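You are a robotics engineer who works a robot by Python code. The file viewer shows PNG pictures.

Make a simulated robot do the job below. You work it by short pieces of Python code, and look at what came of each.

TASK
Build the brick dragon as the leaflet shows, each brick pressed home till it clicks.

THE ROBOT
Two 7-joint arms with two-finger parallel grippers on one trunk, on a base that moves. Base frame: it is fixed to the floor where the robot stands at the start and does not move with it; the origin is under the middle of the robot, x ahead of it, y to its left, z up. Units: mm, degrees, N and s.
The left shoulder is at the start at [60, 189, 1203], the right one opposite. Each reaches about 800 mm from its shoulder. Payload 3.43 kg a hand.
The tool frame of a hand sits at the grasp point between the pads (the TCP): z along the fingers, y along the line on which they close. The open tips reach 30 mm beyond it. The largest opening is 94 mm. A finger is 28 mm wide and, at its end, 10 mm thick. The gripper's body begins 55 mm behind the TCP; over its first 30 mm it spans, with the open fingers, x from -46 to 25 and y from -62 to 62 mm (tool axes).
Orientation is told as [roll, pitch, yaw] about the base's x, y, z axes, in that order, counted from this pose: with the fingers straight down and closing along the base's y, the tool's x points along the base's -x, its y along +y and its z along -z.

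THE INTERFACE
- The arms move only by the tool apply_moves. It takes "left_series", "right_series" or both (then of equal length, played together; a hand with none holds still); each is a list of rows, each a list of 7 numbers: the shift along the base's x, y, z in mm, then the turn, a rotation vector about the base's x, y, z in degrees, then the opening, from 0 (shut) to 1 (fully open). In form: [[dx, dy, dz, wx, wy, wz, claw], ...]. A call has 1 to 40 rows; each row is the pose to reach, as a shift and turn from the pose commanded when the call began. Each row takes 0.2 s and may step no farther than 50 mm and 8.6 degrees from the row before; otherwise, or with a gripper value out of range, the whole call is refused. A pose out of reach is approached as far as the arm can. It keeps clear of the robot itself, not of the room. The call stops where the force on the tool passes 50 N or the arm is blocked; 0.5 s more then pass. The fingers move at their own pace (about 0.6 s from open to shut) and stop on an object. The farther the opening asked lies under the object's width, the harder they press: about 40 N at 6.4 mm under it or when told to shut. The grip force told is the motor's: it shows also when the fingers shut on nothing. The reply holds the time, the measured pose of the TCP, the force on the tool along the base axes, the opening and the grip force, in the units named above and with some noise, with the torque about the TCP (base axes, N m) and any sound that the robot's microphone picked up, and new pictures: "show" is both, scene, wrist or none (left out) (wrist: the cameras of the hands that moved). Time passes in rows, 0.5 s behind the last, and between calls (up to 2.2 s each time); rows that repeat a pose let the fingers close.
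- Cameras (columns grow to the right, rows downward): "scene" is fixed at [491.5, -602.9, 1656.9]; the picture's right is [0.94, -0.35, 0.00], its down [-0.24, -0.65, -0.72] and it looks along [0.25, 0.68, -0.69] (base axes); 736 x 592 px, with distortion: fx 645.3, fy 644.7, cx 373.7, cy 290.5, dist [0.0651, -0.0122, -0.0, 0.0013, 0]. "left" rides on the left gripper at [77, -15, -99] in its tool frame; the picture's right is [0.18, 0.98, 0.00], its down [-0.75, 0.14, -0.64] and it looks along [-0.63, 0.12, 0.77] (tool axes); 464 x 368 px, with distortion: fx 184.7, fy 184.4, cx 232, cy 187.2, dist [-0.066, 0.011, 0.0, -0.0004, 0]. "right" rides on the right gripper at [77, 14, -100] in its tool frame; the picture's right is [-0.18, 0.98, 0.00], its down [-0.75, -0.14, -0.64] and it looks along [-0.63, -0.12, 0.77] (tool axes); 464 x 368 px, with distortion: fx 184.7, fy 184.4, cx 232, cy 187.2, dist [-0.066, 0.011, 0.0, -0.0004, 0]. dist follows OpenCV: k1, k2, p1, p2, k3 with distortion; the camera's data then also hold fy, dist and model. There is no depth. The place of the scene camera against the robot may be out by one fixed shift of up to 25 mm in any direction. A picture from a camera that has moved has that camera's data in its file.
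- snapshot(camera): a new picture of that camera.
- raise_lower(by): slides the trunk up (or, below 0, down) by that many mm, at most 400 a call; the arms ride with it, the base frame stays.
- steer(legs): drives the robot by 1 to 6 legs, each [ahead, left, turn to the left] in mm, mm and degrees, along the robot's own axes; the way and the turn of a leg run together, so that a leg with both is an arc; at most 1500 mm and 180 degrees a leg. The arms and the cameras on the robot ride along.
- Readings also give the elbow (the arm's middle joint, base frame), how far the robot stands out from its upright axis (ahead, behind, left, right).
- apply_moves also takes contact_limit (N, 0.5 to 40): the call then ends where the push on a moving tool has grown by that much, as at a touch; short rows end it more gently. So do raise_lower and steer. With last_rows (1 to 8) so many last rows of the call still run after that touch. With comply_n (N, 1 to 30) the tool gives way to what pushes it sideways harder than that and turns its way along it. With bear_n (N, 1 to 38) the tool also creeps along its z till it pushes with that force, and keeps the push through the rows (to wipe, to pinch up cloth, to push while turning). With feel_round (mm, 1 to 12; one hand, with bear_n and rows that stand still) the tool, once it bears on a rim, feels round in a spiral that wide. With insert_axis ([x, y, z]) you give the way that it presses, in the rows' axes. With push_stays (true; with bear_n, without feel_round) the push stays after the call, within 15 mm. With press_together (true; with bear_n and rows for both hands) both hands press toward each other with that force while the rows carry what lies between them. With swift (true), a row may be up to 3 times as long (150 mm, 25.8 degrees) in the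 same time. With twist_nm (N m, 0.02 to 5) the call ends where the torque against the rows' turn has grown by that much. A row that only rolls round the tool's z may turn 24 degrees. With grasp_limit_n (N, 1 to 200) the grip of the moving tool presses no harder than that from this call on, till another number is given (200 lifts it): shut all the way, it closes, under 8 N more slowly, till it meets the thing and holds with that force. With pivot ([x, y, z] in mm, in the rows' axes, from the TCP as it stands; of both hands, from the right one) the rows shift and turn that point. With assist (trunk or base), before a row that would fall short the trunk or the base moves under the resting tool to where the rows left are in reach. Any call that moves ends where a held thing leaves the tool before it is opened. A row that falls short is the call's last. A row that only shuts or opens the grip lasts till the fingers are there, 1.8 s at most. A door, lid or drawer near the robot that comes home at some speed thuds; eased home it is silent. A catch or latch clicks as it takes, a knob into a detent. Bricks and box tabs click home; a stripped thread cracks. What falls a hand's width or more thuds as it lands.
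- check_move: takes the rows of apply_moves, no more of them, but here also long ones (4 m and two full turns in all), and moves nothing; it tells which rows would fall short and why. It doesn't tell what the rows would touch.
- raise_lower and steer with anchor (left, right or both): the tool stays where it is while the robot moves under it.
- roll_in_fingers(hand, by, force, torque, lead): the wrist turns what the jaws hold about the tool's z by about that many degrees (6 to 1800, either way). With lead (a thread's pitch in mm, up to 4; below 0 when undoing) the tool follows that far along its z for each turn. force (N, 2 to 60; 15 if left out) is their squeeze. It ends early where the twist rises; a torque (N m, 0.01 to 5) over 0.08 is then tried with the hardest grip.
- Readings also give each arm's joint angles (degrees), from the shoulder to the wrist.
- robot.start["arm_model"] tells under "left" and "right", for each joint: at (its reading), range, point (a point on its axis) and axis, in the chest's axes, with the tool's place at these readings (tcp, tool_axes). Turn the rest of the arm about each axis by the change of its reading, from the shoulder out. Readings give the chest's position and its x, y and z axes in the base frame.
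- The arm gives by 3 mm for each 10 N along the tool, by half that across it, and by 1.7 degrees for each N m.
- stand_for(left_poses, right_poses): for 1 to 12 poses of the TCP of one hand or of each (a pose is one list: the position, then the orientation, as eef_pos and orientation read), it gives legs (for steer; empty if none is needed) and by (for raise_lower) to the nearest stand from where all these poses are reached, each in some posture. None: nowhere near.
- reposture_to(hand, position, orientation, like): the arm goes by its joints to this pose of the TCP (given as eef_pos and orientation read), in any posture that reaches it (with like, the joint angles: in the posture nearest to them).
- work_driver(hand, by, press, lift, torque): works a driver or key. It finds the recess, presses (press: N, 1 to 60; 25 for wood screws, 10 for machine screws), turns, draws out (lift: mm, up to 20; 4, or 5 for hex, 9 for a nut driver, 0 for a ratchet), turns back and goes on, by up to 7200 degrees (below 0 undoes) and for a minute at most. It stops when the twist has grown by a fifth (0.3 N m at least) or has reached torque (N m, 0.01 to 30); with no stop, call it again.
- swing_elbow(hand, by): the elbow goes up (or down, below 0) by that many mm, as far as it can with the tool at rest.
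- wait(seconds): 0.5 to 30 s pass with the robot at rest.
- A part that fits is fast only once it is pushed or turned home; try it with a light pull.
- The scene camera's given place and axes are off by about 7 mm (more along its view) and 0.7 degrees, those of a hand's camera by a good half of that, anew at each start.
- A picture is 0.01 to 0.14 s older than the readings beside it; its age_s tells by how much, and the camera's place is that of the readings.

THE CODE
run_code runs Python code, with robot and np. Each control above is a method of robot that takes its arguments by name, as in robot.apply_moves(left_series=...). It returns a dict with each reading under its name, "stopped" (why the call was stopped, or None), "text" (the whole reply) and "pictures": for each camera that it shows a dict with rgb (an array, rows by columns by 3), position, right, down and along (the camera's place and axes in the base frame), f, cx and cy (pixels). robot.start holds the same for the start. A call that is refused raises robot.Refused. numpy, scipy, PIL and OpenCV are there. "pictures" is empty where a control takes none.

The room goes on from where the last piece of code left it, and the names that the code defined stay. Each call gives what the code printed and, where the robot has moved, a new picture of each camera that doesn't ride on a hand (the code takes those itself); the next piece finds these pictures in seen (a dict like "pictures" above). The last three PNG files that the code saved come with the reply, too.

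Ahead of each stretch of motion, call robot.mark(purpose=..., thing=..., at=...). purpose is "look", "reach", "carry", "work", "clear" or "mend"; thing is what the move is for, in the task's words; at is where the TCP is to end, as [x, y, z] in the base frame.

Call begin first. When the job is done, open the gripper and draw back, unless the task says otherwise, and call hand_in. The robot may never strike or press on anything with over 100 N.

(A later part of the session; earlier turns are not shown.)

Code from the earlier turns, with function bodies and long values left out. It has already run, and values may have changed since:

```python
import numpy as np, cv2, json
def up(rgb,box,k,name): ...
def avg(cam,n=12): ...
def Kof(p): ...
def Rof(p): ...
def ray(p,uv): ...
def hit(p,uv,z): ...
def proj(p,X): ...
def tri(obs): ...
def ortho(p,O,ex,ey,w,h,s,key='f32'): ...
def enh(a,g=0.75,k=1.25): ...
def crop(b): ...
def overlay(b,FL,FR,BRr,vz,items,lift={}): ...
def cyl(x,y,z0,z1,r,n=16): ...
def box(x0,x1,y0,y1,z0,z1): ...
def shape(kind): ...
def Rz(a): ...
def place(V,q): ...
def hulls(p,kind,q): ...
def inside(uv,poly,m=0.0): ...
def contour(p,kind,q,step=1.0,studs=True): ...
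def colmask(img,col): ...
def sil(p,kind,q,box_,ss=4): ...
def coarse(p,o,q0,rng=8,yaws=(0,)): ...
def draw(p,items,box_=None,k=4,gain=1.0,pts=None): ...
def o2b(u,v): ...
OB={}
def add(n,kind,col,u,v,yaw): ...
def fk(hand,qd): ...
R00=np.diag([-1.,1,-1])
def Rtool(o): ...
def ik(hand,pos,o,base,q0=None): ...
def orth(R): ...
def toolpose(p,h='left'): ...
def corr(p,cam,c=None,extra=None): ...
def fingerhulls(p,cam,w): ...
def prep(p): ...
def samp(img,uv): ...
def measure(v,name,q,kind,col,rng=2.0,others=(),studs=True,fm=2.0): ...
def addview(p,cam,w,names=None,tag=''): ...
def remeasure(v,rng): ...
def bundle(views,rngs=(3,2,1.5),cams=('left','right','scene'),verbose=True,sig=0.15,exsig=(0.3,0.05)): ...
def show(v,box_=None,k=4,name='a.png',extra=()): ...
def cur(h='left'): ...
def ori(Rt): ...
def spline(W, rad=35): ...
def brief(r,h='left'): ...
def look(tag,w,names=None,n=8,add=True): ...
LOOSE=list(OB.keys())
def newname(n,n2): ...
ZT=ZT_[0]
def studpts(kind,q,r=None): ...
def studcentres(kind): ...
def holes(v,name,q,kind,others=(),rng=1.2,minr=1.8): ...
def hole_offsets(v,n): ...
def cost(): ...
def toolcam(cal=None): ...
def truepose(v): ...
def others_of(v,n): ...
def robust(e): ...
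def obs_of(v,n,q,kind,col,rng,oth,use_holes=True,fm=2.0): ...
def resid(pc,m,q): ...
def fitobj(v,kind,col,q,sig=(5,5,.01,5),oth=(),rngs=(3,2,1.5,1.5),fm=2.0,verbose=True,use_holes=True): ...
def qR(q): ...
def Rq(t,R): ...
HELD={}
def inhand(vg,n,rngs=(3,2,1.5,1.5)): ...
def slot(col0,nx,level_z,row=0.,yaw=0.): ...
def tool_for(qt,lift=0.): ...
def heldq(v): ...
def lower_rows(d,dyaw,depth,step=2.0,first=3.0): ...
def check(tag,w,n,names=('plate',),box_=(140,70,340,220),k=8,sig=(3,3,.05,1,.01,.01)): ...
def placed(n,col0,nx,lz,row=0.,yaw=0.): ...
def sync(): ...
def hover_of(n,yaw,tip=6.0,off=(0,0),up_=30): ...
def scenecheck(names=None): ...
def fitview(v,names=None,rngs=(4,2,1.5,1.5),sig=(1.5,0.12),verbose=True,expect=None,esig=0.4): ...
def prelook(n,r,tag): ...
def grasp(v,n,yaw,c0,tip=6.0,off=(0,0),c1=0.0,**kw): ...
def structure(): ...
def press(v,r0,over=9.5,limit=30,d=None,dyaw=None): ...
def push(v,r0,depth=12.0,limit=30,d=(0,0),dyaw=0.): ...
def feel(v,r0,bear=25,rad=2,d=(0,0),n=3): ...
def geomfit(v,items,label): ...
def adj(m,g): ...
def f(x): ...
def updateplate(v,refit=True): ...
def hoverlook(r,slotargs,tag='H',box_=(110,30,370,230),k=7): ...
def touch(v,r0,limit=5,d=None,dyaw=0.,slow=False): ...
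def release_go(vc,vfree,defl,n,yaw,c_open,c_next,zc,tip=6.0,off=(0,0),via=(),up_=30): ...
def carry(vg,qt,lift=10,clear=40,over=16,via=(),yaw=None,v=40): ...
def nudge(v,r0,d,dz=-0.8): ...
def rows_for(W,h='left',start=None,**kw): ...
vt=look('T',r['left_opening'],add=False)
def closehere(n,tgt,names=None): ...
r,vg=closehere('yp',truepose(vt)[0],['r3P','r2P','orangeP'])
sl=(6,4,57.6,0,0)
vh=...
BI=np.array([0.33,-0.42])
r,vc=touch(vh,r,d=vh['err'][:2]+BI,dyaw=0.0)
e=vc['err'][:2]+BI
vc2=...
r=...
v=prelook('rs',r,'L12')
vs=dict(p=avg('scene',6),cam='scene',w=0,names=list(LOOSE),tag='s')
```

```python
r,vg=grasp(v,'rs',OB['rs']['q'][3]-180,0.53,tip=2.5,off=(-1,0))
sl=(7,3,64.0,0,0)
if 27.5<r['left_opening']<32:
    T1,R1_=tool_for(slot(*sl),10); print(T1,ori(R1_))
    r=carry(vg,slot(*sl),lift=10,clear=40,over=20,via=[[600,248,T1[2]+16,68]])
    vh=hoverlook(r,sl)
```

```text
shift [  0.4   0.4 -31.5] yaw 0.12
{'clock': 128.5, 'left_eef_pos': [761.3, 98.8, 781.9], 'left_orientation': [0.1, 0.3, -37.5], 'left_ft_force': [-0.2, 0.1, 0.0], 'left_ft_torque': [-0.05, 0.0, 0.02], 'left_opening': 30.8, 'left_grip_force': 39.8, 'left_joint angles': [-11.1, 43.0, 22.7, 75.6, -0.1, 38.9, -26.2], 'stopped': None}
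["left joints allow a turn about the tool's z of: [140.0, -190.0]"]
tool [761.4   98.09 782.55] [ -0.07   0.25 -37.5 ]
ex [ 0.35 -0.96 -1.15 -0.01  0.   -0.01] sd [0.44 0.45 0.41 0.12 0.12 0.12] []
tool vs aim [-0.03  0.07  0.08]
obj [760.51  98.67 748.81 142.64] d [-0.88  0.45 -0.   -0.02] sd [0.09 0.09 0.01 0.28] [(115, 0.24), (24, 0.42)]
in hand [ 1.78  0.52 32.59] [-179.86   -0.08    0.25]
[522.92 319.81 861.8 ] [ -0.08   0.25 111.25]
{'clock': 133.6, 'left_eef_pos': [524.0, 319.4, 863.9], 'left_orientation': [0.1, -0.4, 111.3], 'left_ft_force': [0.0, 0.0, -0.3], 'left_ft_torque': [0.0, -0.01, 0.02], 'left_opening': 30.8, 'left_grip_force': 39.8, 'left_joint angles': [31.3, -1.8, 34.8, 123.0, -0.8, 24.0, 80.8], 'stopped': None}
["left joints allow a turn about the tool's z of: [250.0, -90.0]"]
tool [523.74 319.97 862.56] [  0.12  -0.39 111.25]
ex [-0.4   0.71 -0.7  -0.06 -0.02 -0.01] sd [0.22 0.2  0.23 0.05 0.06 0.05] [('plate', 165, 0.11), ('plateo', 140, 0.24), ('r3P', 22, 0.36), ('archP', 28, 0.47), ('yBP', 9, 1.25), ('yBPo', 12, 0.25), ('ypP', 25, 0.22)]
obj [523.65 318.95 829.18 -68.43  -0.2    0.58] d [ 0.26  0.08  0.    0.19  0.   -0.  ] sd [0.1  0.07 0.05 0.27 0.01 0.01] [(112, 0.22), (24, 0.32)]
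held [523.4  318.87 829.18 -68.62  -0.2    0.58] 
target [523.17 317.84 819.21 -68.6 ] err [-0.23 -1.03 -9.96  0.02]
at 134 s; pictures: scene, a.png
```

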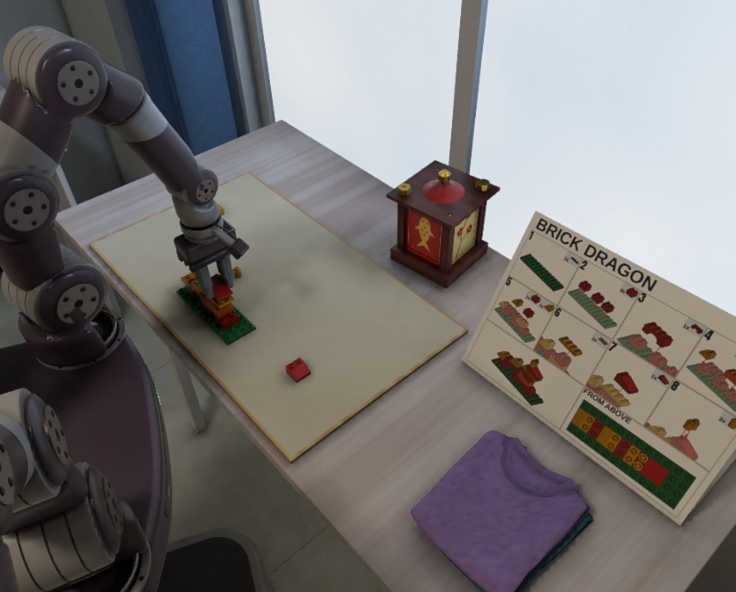

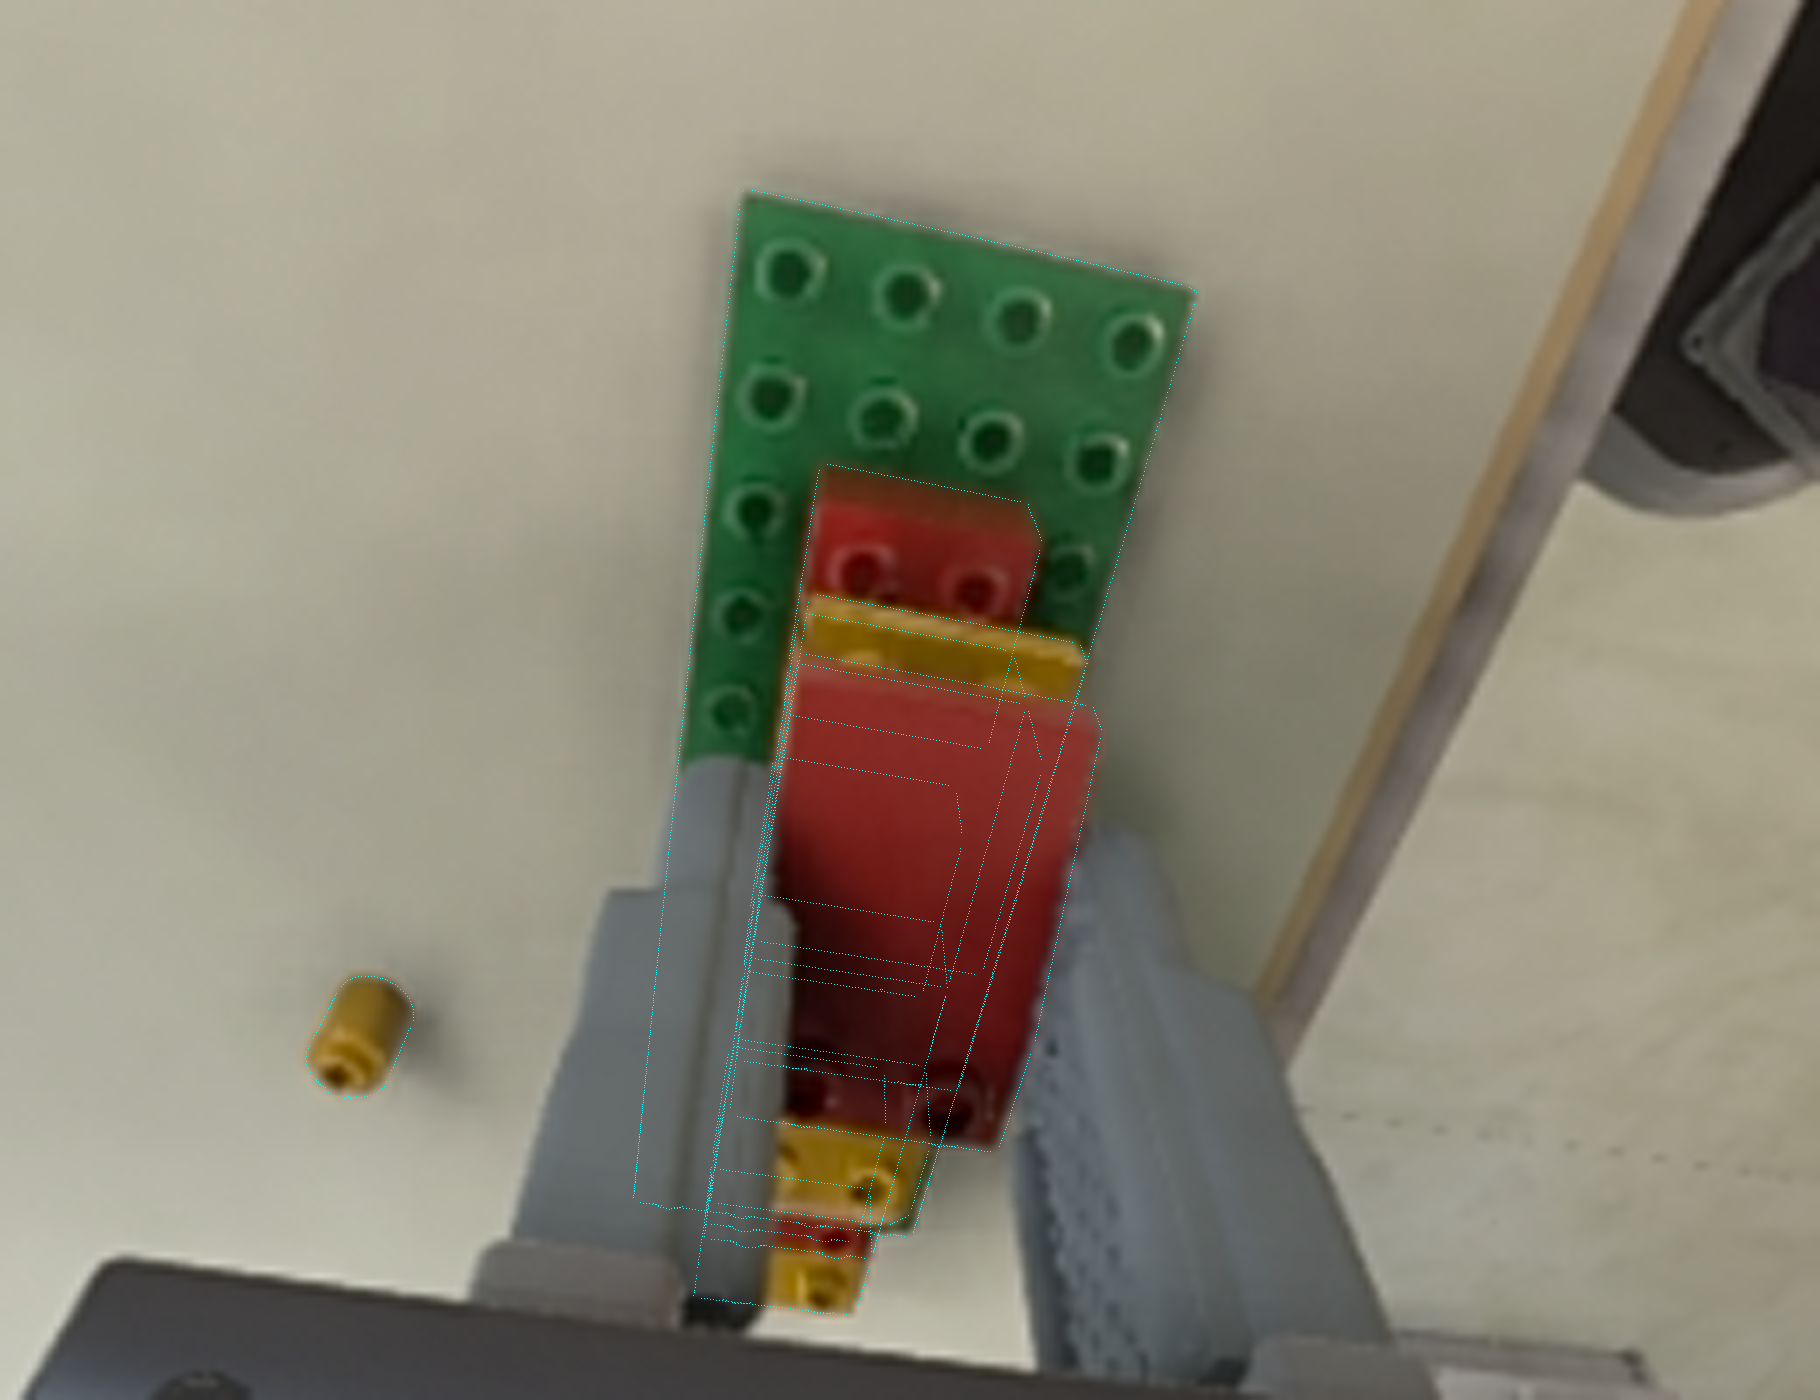

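```python
BI=np.array([-0.2,0.28])
r,vc=touch(vh,r,d=vh['err'][:2]+BI,dyaw=0.0)
```

```text
d [-0.43 -0.75] dyaw 0.0 h 9.96
{'clock': 135.6, 'left_eef_pos': [522.5, 319.6, 855.7], 'left_orientation': [0.1, -0.2, 111.2], 'left_ft_force': [-0.8, -0.6, 1.0], 'left_ft_torque': [-0.02, -0.01, 0.0], 'left_opening': 30.8, 'left_grip_force': 39.8, 'left_joint angles': [31.3, -0.8, 35.6, 122.7, -0.7, 22.6, 80.6], 'stopped': "stopped in row 8 (left hand): the force on the tool changed by as much as was asked; the commanded pose now lies on the row's line, as far along as the tool got"}
["left joints allow a turn about the tool's z of: [250.0, -90.0]", "stopped in row 8 (left hand): the force on the tool changed by as much as was asked; the commanded pose now lies on the row's line, as far along as the tool got"]
sunk 8.199999999999932
tool [522.49 318.1  855.68] [  0.1   -0.27 111.21]
ex [ 0.65  1.53 -0.68 -0.04 -0.02  0.03] sd [0.21 0.19 0.22 0.05 0.06 0.05] [('plate', 167, 0.11), ('plateo', 138, 0.17), ('r3P', 23, 0.41), ('r3Po', 24, 0.25), ('archP', 15, 0.1), ('yBP', 15, 0.85), ('yBPo', 10, 0.29), ('ypP', 18, 0.18)]
obj [523.21 317.67 822.34 -69.17  -0.18   0.47] d [ 0.01 -0.12 -0.01 -0.55 -0.   -0.  ] sd [0.1  0.09 0.05 0.28 0.01 0.01] [(93, 0.22), (24, 0.35)]
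held [523.2  317.8  822.35 -68.62  -0.18   0.47] 
target [523.17 317.84 819.21 -68.6 ] err [-0.02  0.05 -3.14  0.01]
at 136 s; pictures: scene, a.png
```

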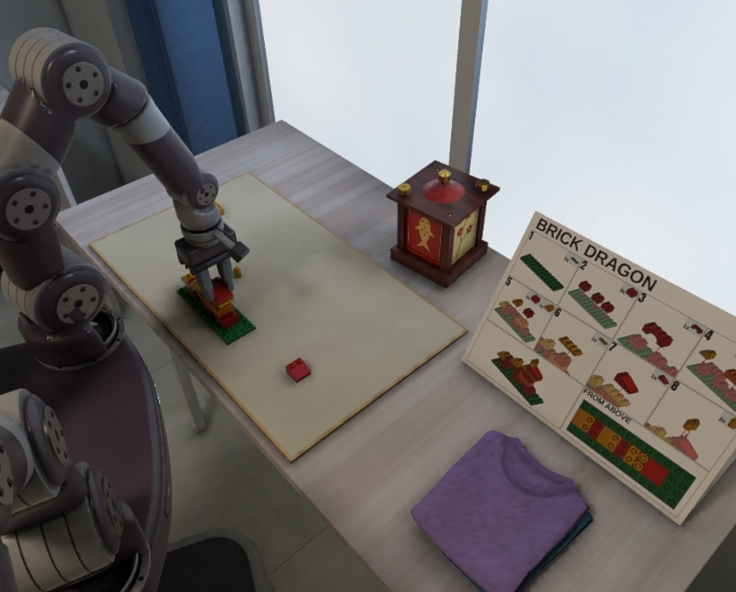

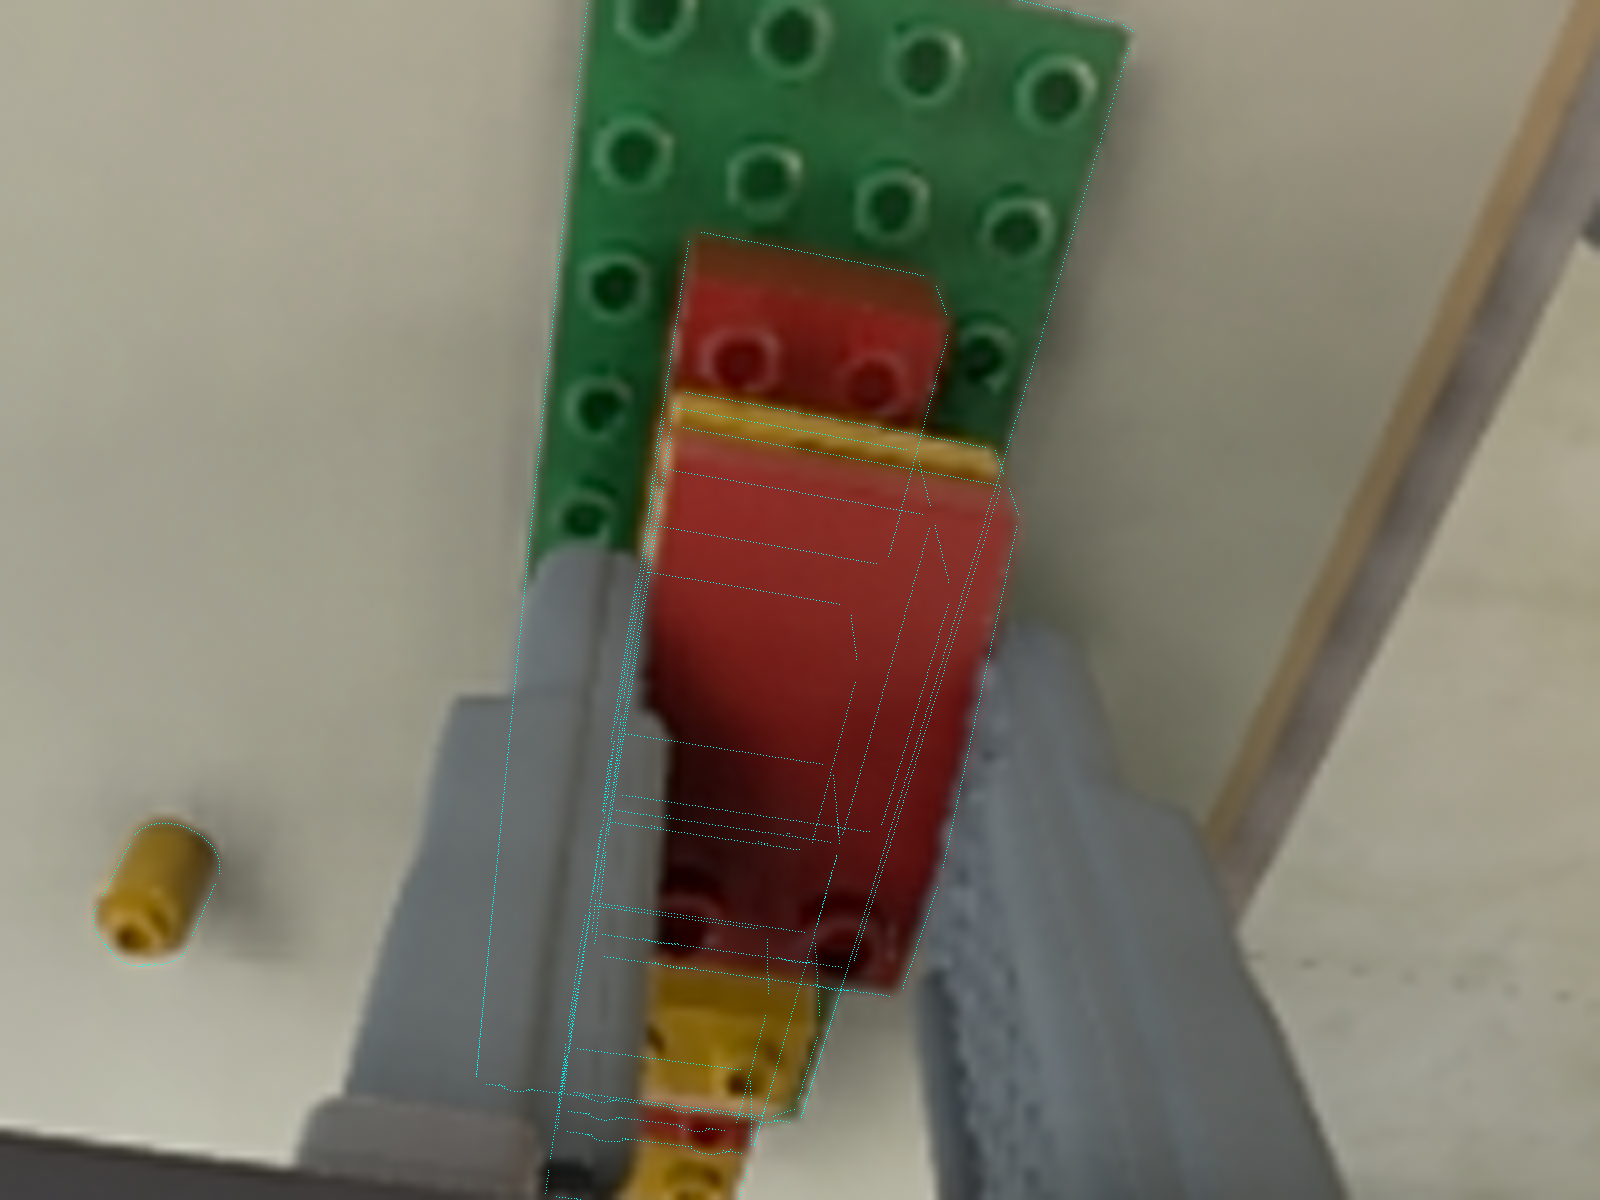

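```python
r,vc2=push(vc,r,depth=13.5,limit=38,d=(-0.2,0.1))
```

```text
{'clock': 137.2, 'left_eef_pos': [522.0, 319.7, 852.5], 'left_orientation': [0.0, -0.1, 111.2], 'left_ft_force': [-2.8, -0.4, 29.6], 'left_ft_torque': [-0.19, 0.09, 0.03], 'left_opening': 30.8, 'left_grip_force': 40.2, 'left_joint angles': [31.5, 0.1, 36.0, 122.1, -0.2, 21.9, 79.9], 'stopped': None}
["left joints allow a turn about the tool's z of: [250.0, -90.0]", 'heard: click']
sunk 3.2000000000000455
tool [521.46 319.19 852.25] [ -0.06  -0.13 111.19]
ex [ 1.59  0.42 -0.58 -0.04 -0.02  0.04] sd [0.21 0.2  0.25 0.06 0.06 0.05] [('plate', 167, 0.14), ('plateo', 134, 0.23), ('r3P', 22, 0.46), ('r3Po', 22, 0.32), ('yBP', 16, 0.5), ('yBPo', 12, 0.18), ('ypP', 14, 0.28)]
obj [523.34 317.77 819.01 -68.72  -0.01   0.33] d [ 0.13  0.05 -0.01 -0.09  0.   -0.  ] sd [0.11 0.07 0.05 0.28 0.01 0.01] [(114, 0.22), (24, 0.28)]
held [523.22 317.72 819.02 -68.63  -0.01   0.33] 
target [523.17 317.84 819.21 -68.6 ] err [-0.04  0.12  0.2   0.02]
deflection 10.2 by force 11.6
at 137 s; pictures: scene, a.png
```

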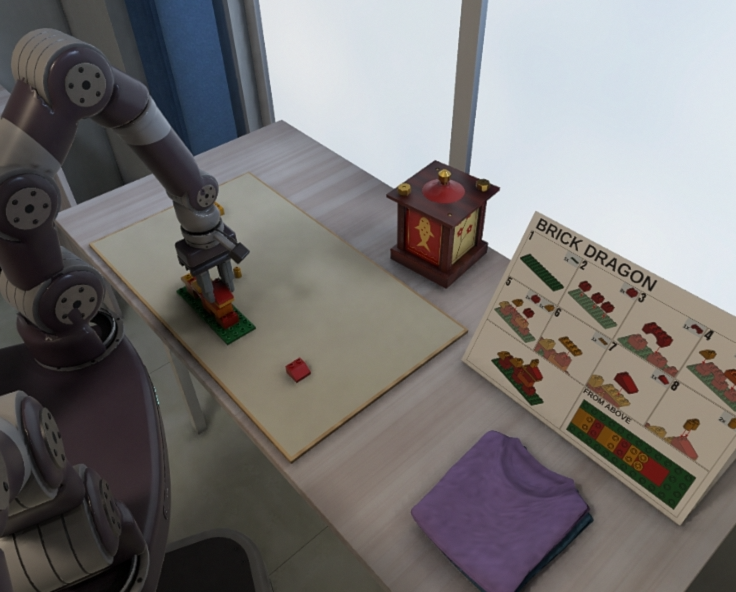

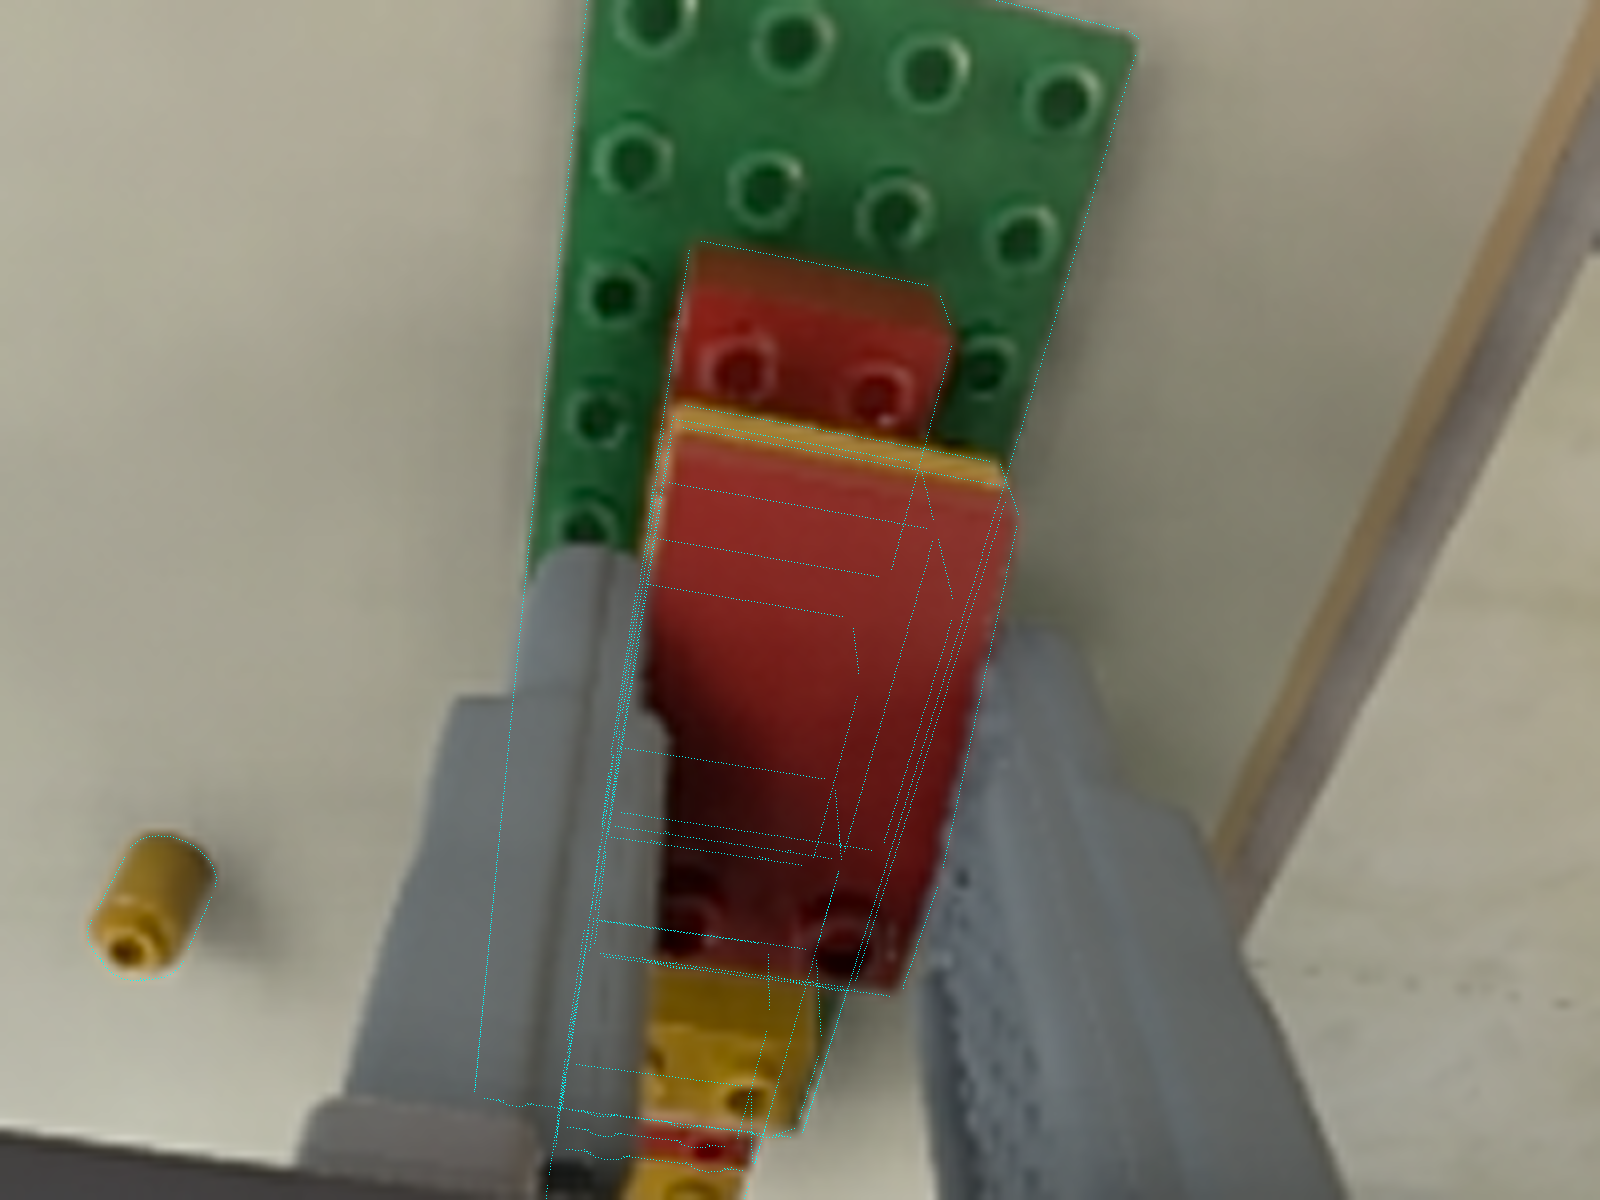

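```python
placed('rs',7,3,64.0,0,0)
YH=OB['plate']['q'][3]+90
OB['h1']['q'][3]=YH; OB['h2']['q'][3]=YH
zc=ZT+6.4+87.2+30+16
r=release_go(vc2,vc,10.5,'h1',YH,0.47,0.33,zc=zc,tip=3.5,off=(4.3,0),via=[[562,418,zc-6,32]])
v=prelook('h1',r,'L13')
```

```text
{'clock': 141.8, 'left_eef_pos': [573.4, 440.3, 811.9], 'left_orientation': [-0.1, -0.2, 21.5], 'left_ft_force': [-0.4, -0.6, 0.8], 'left_ft_torque': [-0.01, -0.02, 0.01], 'left_opening': 31.3, 'left_grip_force': 0.1, 'left_joint angles': [43.6, 22.4, 31.2, 98.5, 0.4, 27.7, -22.5], 'stopped': None}
["left joints allow a turn about the tool's z of: [150.0, -190.0]"]
tool [573.87 440.09 812.81] [-0.12 -0.25 21.42]
ex [ 0.23 -1.32 -0.79  0.11 -0.27  0.14] sd [0.1  0.06 0.06 0.02 0.04 0.01] [('plate', 358, 0.12), ('plateo', 132, 0.31), ('h2', 66, 0.2), ('xy', 80, 0.15), ('archPo', 12, 0.16), ('yAP', 108, 0.2), ('yAPo', 12, 0.1), ('yBP', 99, 0.11)]
obj [570.51 438.52 748.81  21.4 ] d [ 0.14 -1.02 -0.    0.  ] sd [0.11 0.1  0.01 0.01] [(63, 0.15), (12, 0.1)]
obj [570.5  438.57 748.81  21.4 ] d [ 0.13 -0.98 -0.    0.  ] sd [0.11 0.1  0.01 0.01] [(63, 0.13), (12, 0.09)]
at 142 s; pictures: scene, a.png
```

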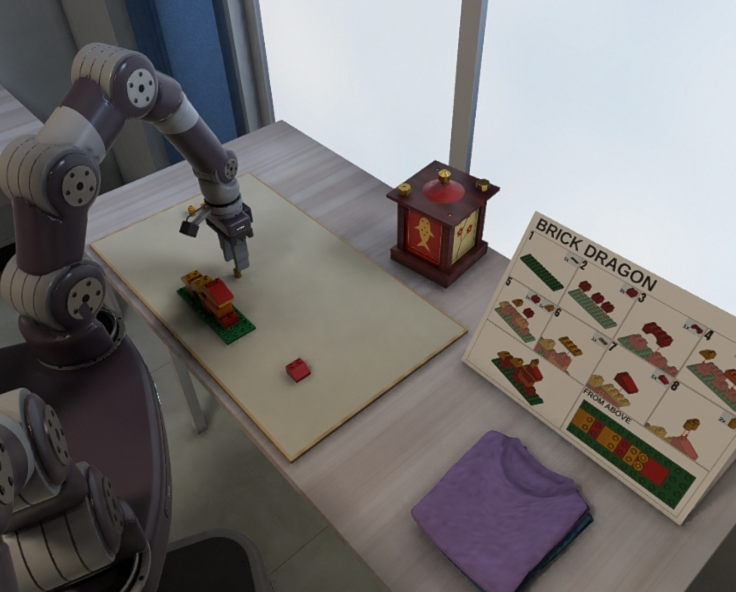

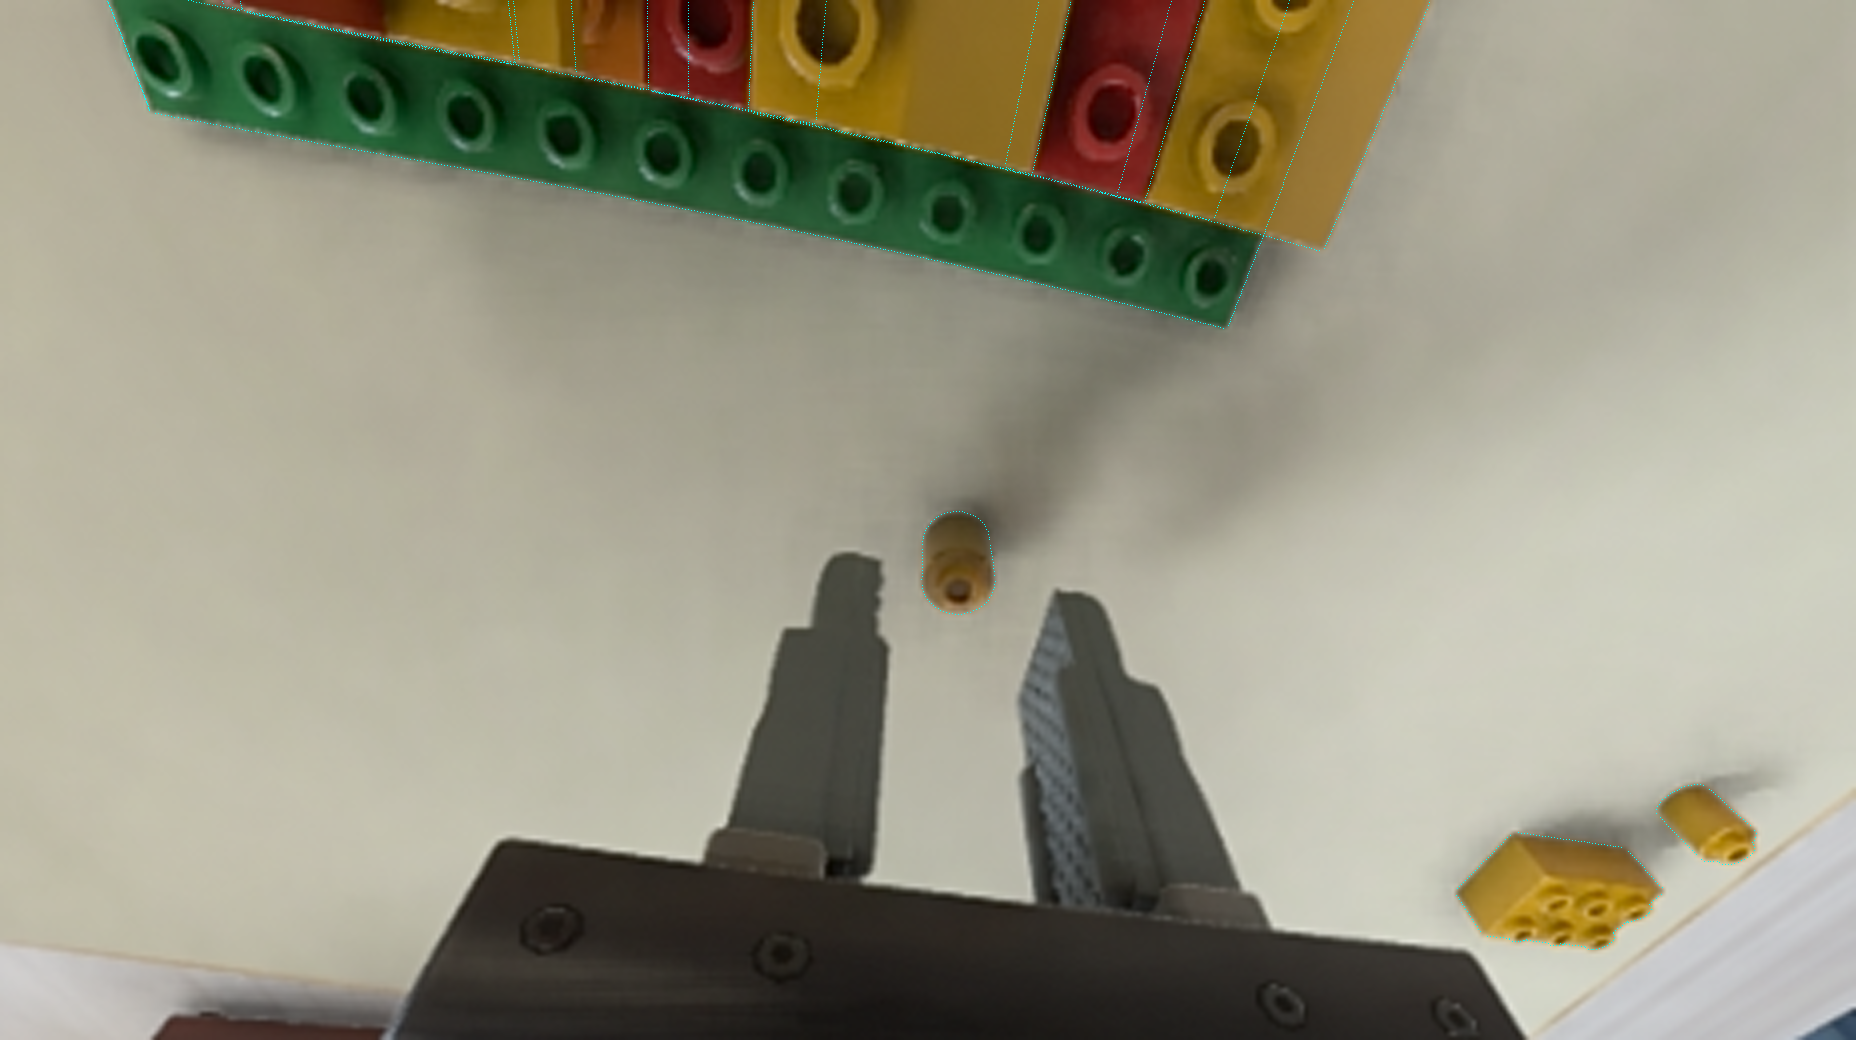

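```python
fitview(v,structure(),rngs=(2,1.5),sig=(2,0.06)); OB['h1']['q']=fitobj(v,'round','y',OB['h1']['q'],(2,2,.01,.01))
def grasp_round(v,n,names):
    st=truepose(v); tgt=hover_of(n,YH,3.5,(4.3,0),0); print('shift',(tgt-st[0]).round(1))
    rows=rows_for([0.33,np.r_[tgt[:2],tgt[2]+20,YH,0.33],np.r_[tgt,YH,0.28]],v=12,rad=6,start=st)
    rows+=[rows[-1][:6]+[0.22],rows[-1][:6]+[0.],rows[-1][:6]+[0.]]
    r=robot.apply_moves(left_series=rows); brief(r)
    vg=look('G'+n,r['left_opening'],add=False); o=OB[n]
    fitview(vg,names,expect=tgt,sig=(2,0.06)); print('tool vs aim',truepose(vg)[0]-tgt)
    q=fitobj(vg,'round','y',o['q'],(3,3,.01,.01),fm=0.5)
    T,Rt=truepose(vg); HELD.update(n=n,t=Rt.T@(q[:3]-T),R=Rt.T@qR(q),img=vg['p']['f32'],q=q)
    print('in hand',HELD['t'].round(2),Rq([0,0,0],R00@HELD['R'])[3:].round(2))
    LOOSE.remove(n); vg['names']=list(LOOSE)
    show(vg,(200,115,280,195),14,name='b.png',extra=[('round',q)]); return r,vg
r,vg=grasp_round(v,'h1',structure())
```

```text
ex [ 0.45 -1.12 -0.83  0.03 -0.17  0.2 ] sd [0.09 0.1  0.08 0.03 0.04 0.02] [('plate', 357, 0.13), ('plateo', 132, 0.28), ('archPo', 12, 0.14), ('yAP', 108, 0.16), ('yAPo', 12, 0.13), ('yBP', 98, 0.12)]
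obj [570.33 438.52 748.81  21.4 ] d [-0.17 -0.05 -0.    0.  ] sd [0.11 0.11 0.01 0.01] [(61, 0.16), (12, 0.11)]
shift [  0.1   0.2 -29.9]
{'clock': 143.9, 'left_eef_pos': [574.0, 441.4, 782.8], 'left_orientation': [0.1, 0.2, 20.9], 'left_ft_force': [0.0, 0.8, 0.4], 'left_ft_torque': [-0.02, -0.03, 0.0], 'left_opening': 14.5, 'left_grip_force': 40.2, 'left_joint angles': [43.4, 26.7, 32.8, 96.2, -0.4, 24.4, -22.1], 'stopped': None}
["left joints allow a turn about the tool's z of: [150.0, -190.0]"]
tool [575.07 440.66 783.8 ] [ 0.09  0.17 20.98]
ex [ 0.35 -0.37 -1.89  0.06 -0.18  0.15] sd [0.07 0.07 0.06 0.04 0.03 0.02] [('plate', 364, 0.14), ('plateo', 120, 0.34), ('archPo', 12, 0.39), ('orangeP', 11, 0.34), ('yAP', 125, 0.19), ('yAPo', 12, 0.34), ('yBP', 133, 0.21)]
tool vs aim [ 1.04  1.14 -0.15]
obj [570.28 439.05 748.81  21.4 ] d [-0.05  0.53  0.   -0.  ] sd [0.16 0.18 0.01 0.01] [(21, 0.24), (10, 0.2)]
in hand [ 5.55  0.46 33.35] [ 0.26 -0.09  0.02]
at 144 s; pictures: scene, b.png
```

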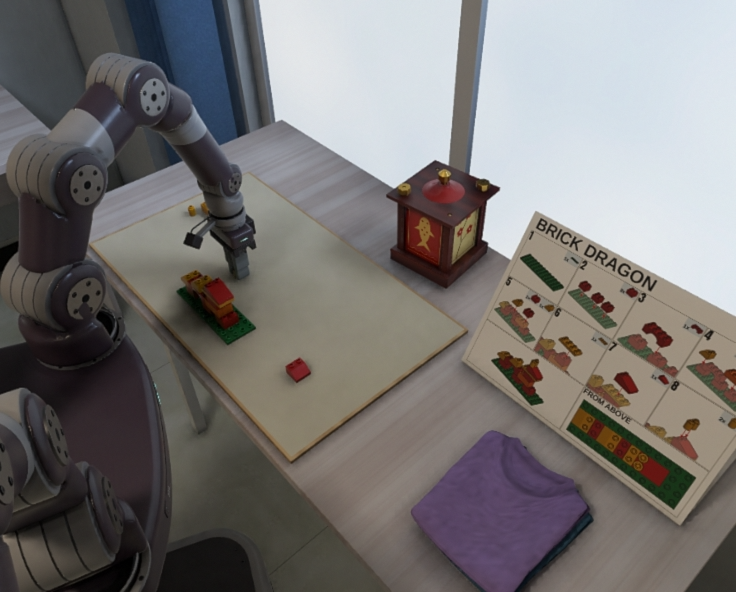

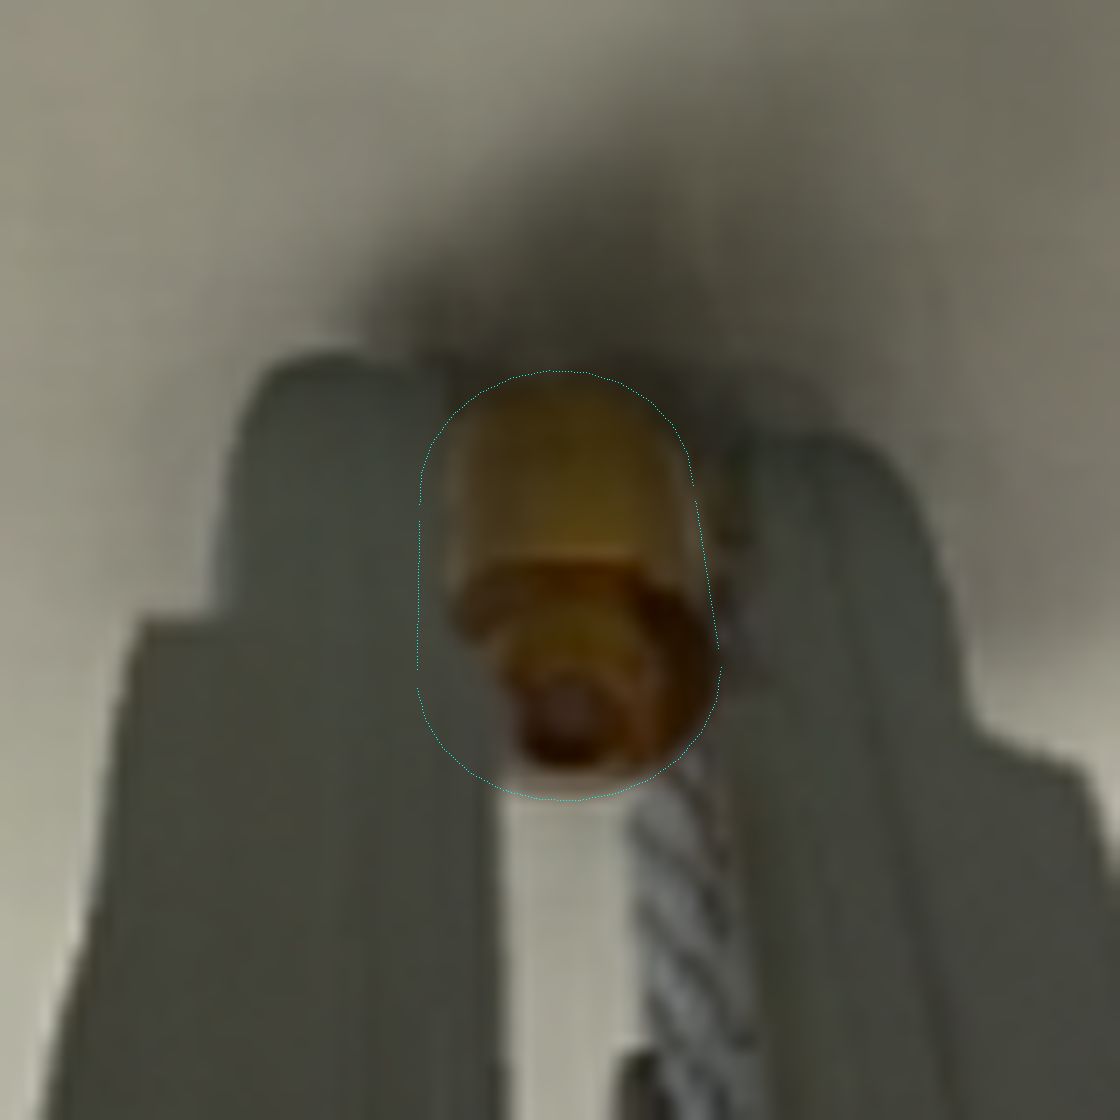

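```python
sl=(7,1,83.2,-0.5,90)
r=carry(vg,slot(*sl),lift=10,clear=100,over=16)
vh=hoverlook(r,sl,box_=(90,60,390,230),k=6)
```

```text
{'clock': 146.0, 'left_eef_pos': [514.6, 331.7, 882.4], 'left_orientation': [0.0, 0.2, 21.1], 'left_ft_force': [0.1, 0.4, -0.8], 'left_ft_torque': [0.01, 0.01, 0.0], 'left_opening': 14.5, 'left_grip_force': 39.8, 'left_joint angles': [34.7, -4.2, 32.5, 123.5, -0.2, 28.4, -13.4], 'stopped': None}
["left joints allow a turn about the tool's z of: [150.0, -180.0]"]
tool [513.59 331.91 882.02] [ 0.08  0.22 20.99]
ex [ 2.36 -1.01 -0.82 -0.05  0.03  0.06] sd [0.2  0.2  0.15 0.05 0.05 0.03] [('plate', 222, 0.2), ('plateo', 142, 0.2), ('r3P', 11, 0.28), ('r3Po', 12, 0.07), ('archP', 37, 0.3), ('archPo', 24, 0.47), ('orangeP', 10, 0.13), ('yAP', 60, 0.13), ('yAPo', 12, 0.39), ('yBP', 104, 0.24), ('yBPo', 24, 0.23), ('ypP', 30, 0.21), ('ypPo', 12, 0.16), ('rsP', 17, 0.08)]
obj [510.59 329.39 847.81  21.31  -0.04   0.3 ] d [ 0.26  0.11  0.   -0.   -0.    0.  ] sd [0.16 0.22 0.05 0.01 0.01 0.01] [(19, 0.11)]
held [510.34 329.28 847.81  21.31  -0.04   0.3 ] 
target [509.89 329.82 838.41  21.4 ] err [-0.45  0.54 -9.4   0.08]
at 146 s; pictures: scene, a.png
```

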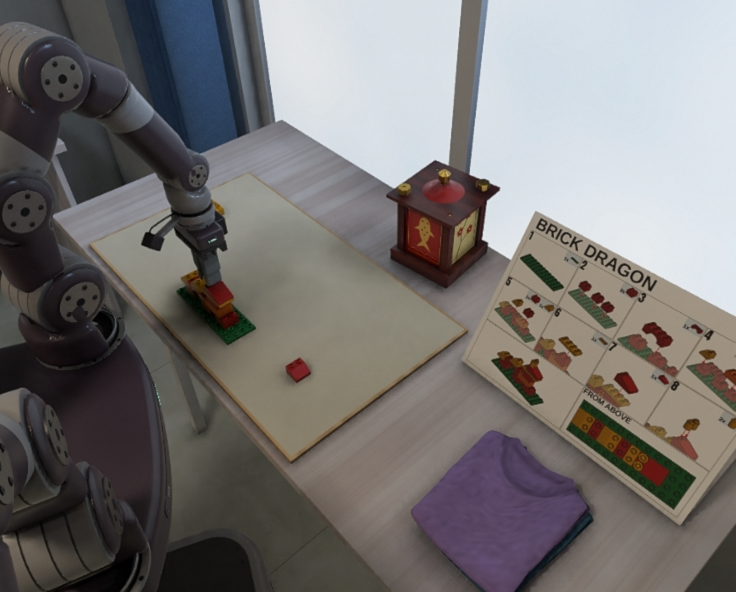

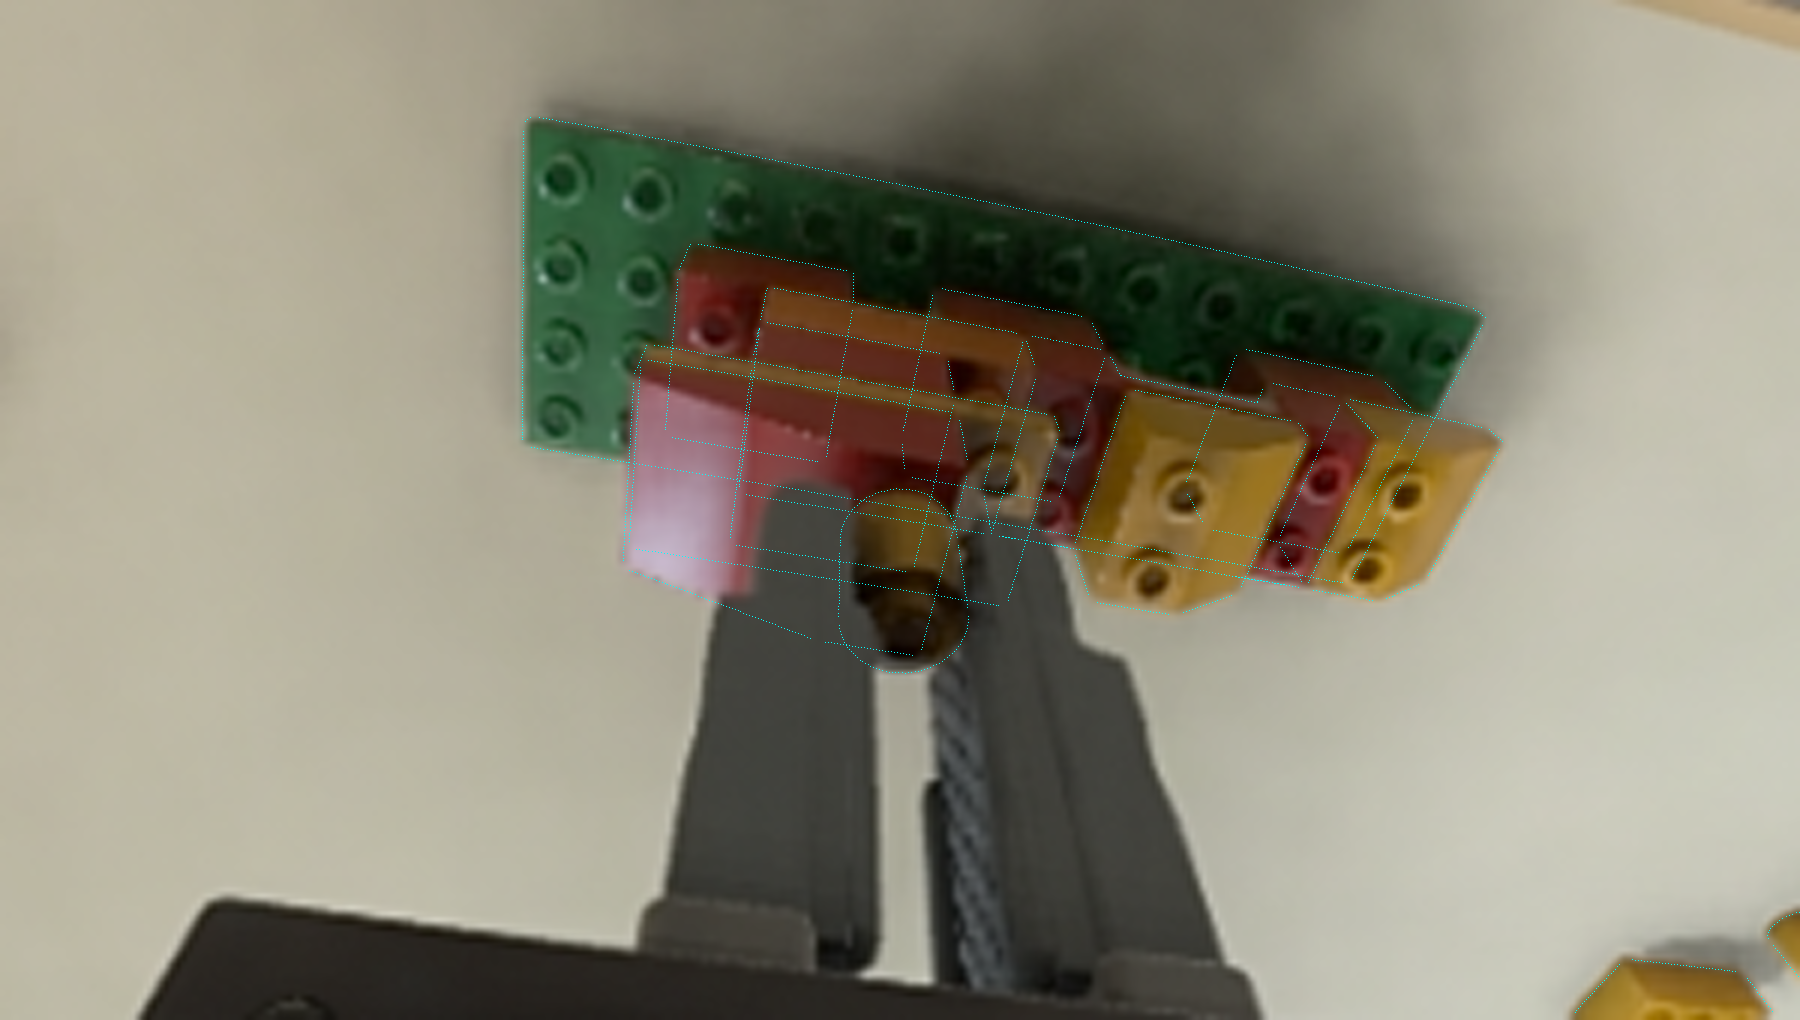

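```python
r,vc=touch(vh,r,d=vh['err'][:2]+np.array([0.1,0.03]),dyaw=0.0,limit=5)
```

```text
d [-0.35  0.57] dyaw 0.0 h 9.4
{'clock': 147.8, 'left_eef_pos': [513.1, 331.2, 877.5], 'left_orientation': [0.1, 0.2, 20.9], 'left_ft_force': [0.3, 0.0, 1.6], 'left_ft_torque': [-0.01, 0.03, 0.0], 'left_opening': 14.5, 'left_grip_force': 40.7, 'left_joint angles': [34.6, -3.6, 33.3, 123.4, -0.3, 27.1, -13.3], 'stopped': "stopped in row 7 (left hand): the force on the tool changed by as much as was asked; the commanded pose now lies on the row's line, as far along as the tool got"}
["left joints allow a turn about the tool's z of: [150.0, -180.0]", "stopped in row 7 (left hand): the force on the tool changed by as much as was asked; the commanded pose now lies on the row's line, as far along as the tool got"]
sunk 4.899999999999977
tool [513.35 329.74 876.24] [ 0.12  0.14 20.92]
ex [ 1.93  0.33 -0.81 -0.06  0.01  0.12] sd [0.2  0.19 0.14 0.05 0.05 0.03] [('plate', 213, 0.19), ('plateo', 152, 0.19), ('r3P', 12, 0.29), ('r3Po', 12, 0.14), ('archP', 35, 0.28), ('archPo', 24, 0.29), ('orangeP', 10, 0.24), ('yAP', 61, 0.14), ('yAPo', 12, 0.29), ('yBP', 98, 0.24), ('yBPo', 24, 0.29), ('ypP', 31, 0.16), ('ypPo', 12, 0.15), ('rsP', 16, 0.22)]
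obj [509.96 328.69 842.05  21.3   -0.02   0.19] d [ 0.23  0.15 -0.   -0.   -0.   -0.  ] sd [0.15 0.17 0.05 0.01 0.01 0.01] [(19, 0.05), (6, 0.19)]
held [509.73 328.54 842.05  21.3   -0.02   0.19] 
target [509.89 329.82 838.41  21.4 ] err [ 0.16  1.28 -3.64  0.1 ]
at 148 s; pictures: scene, a.png
```

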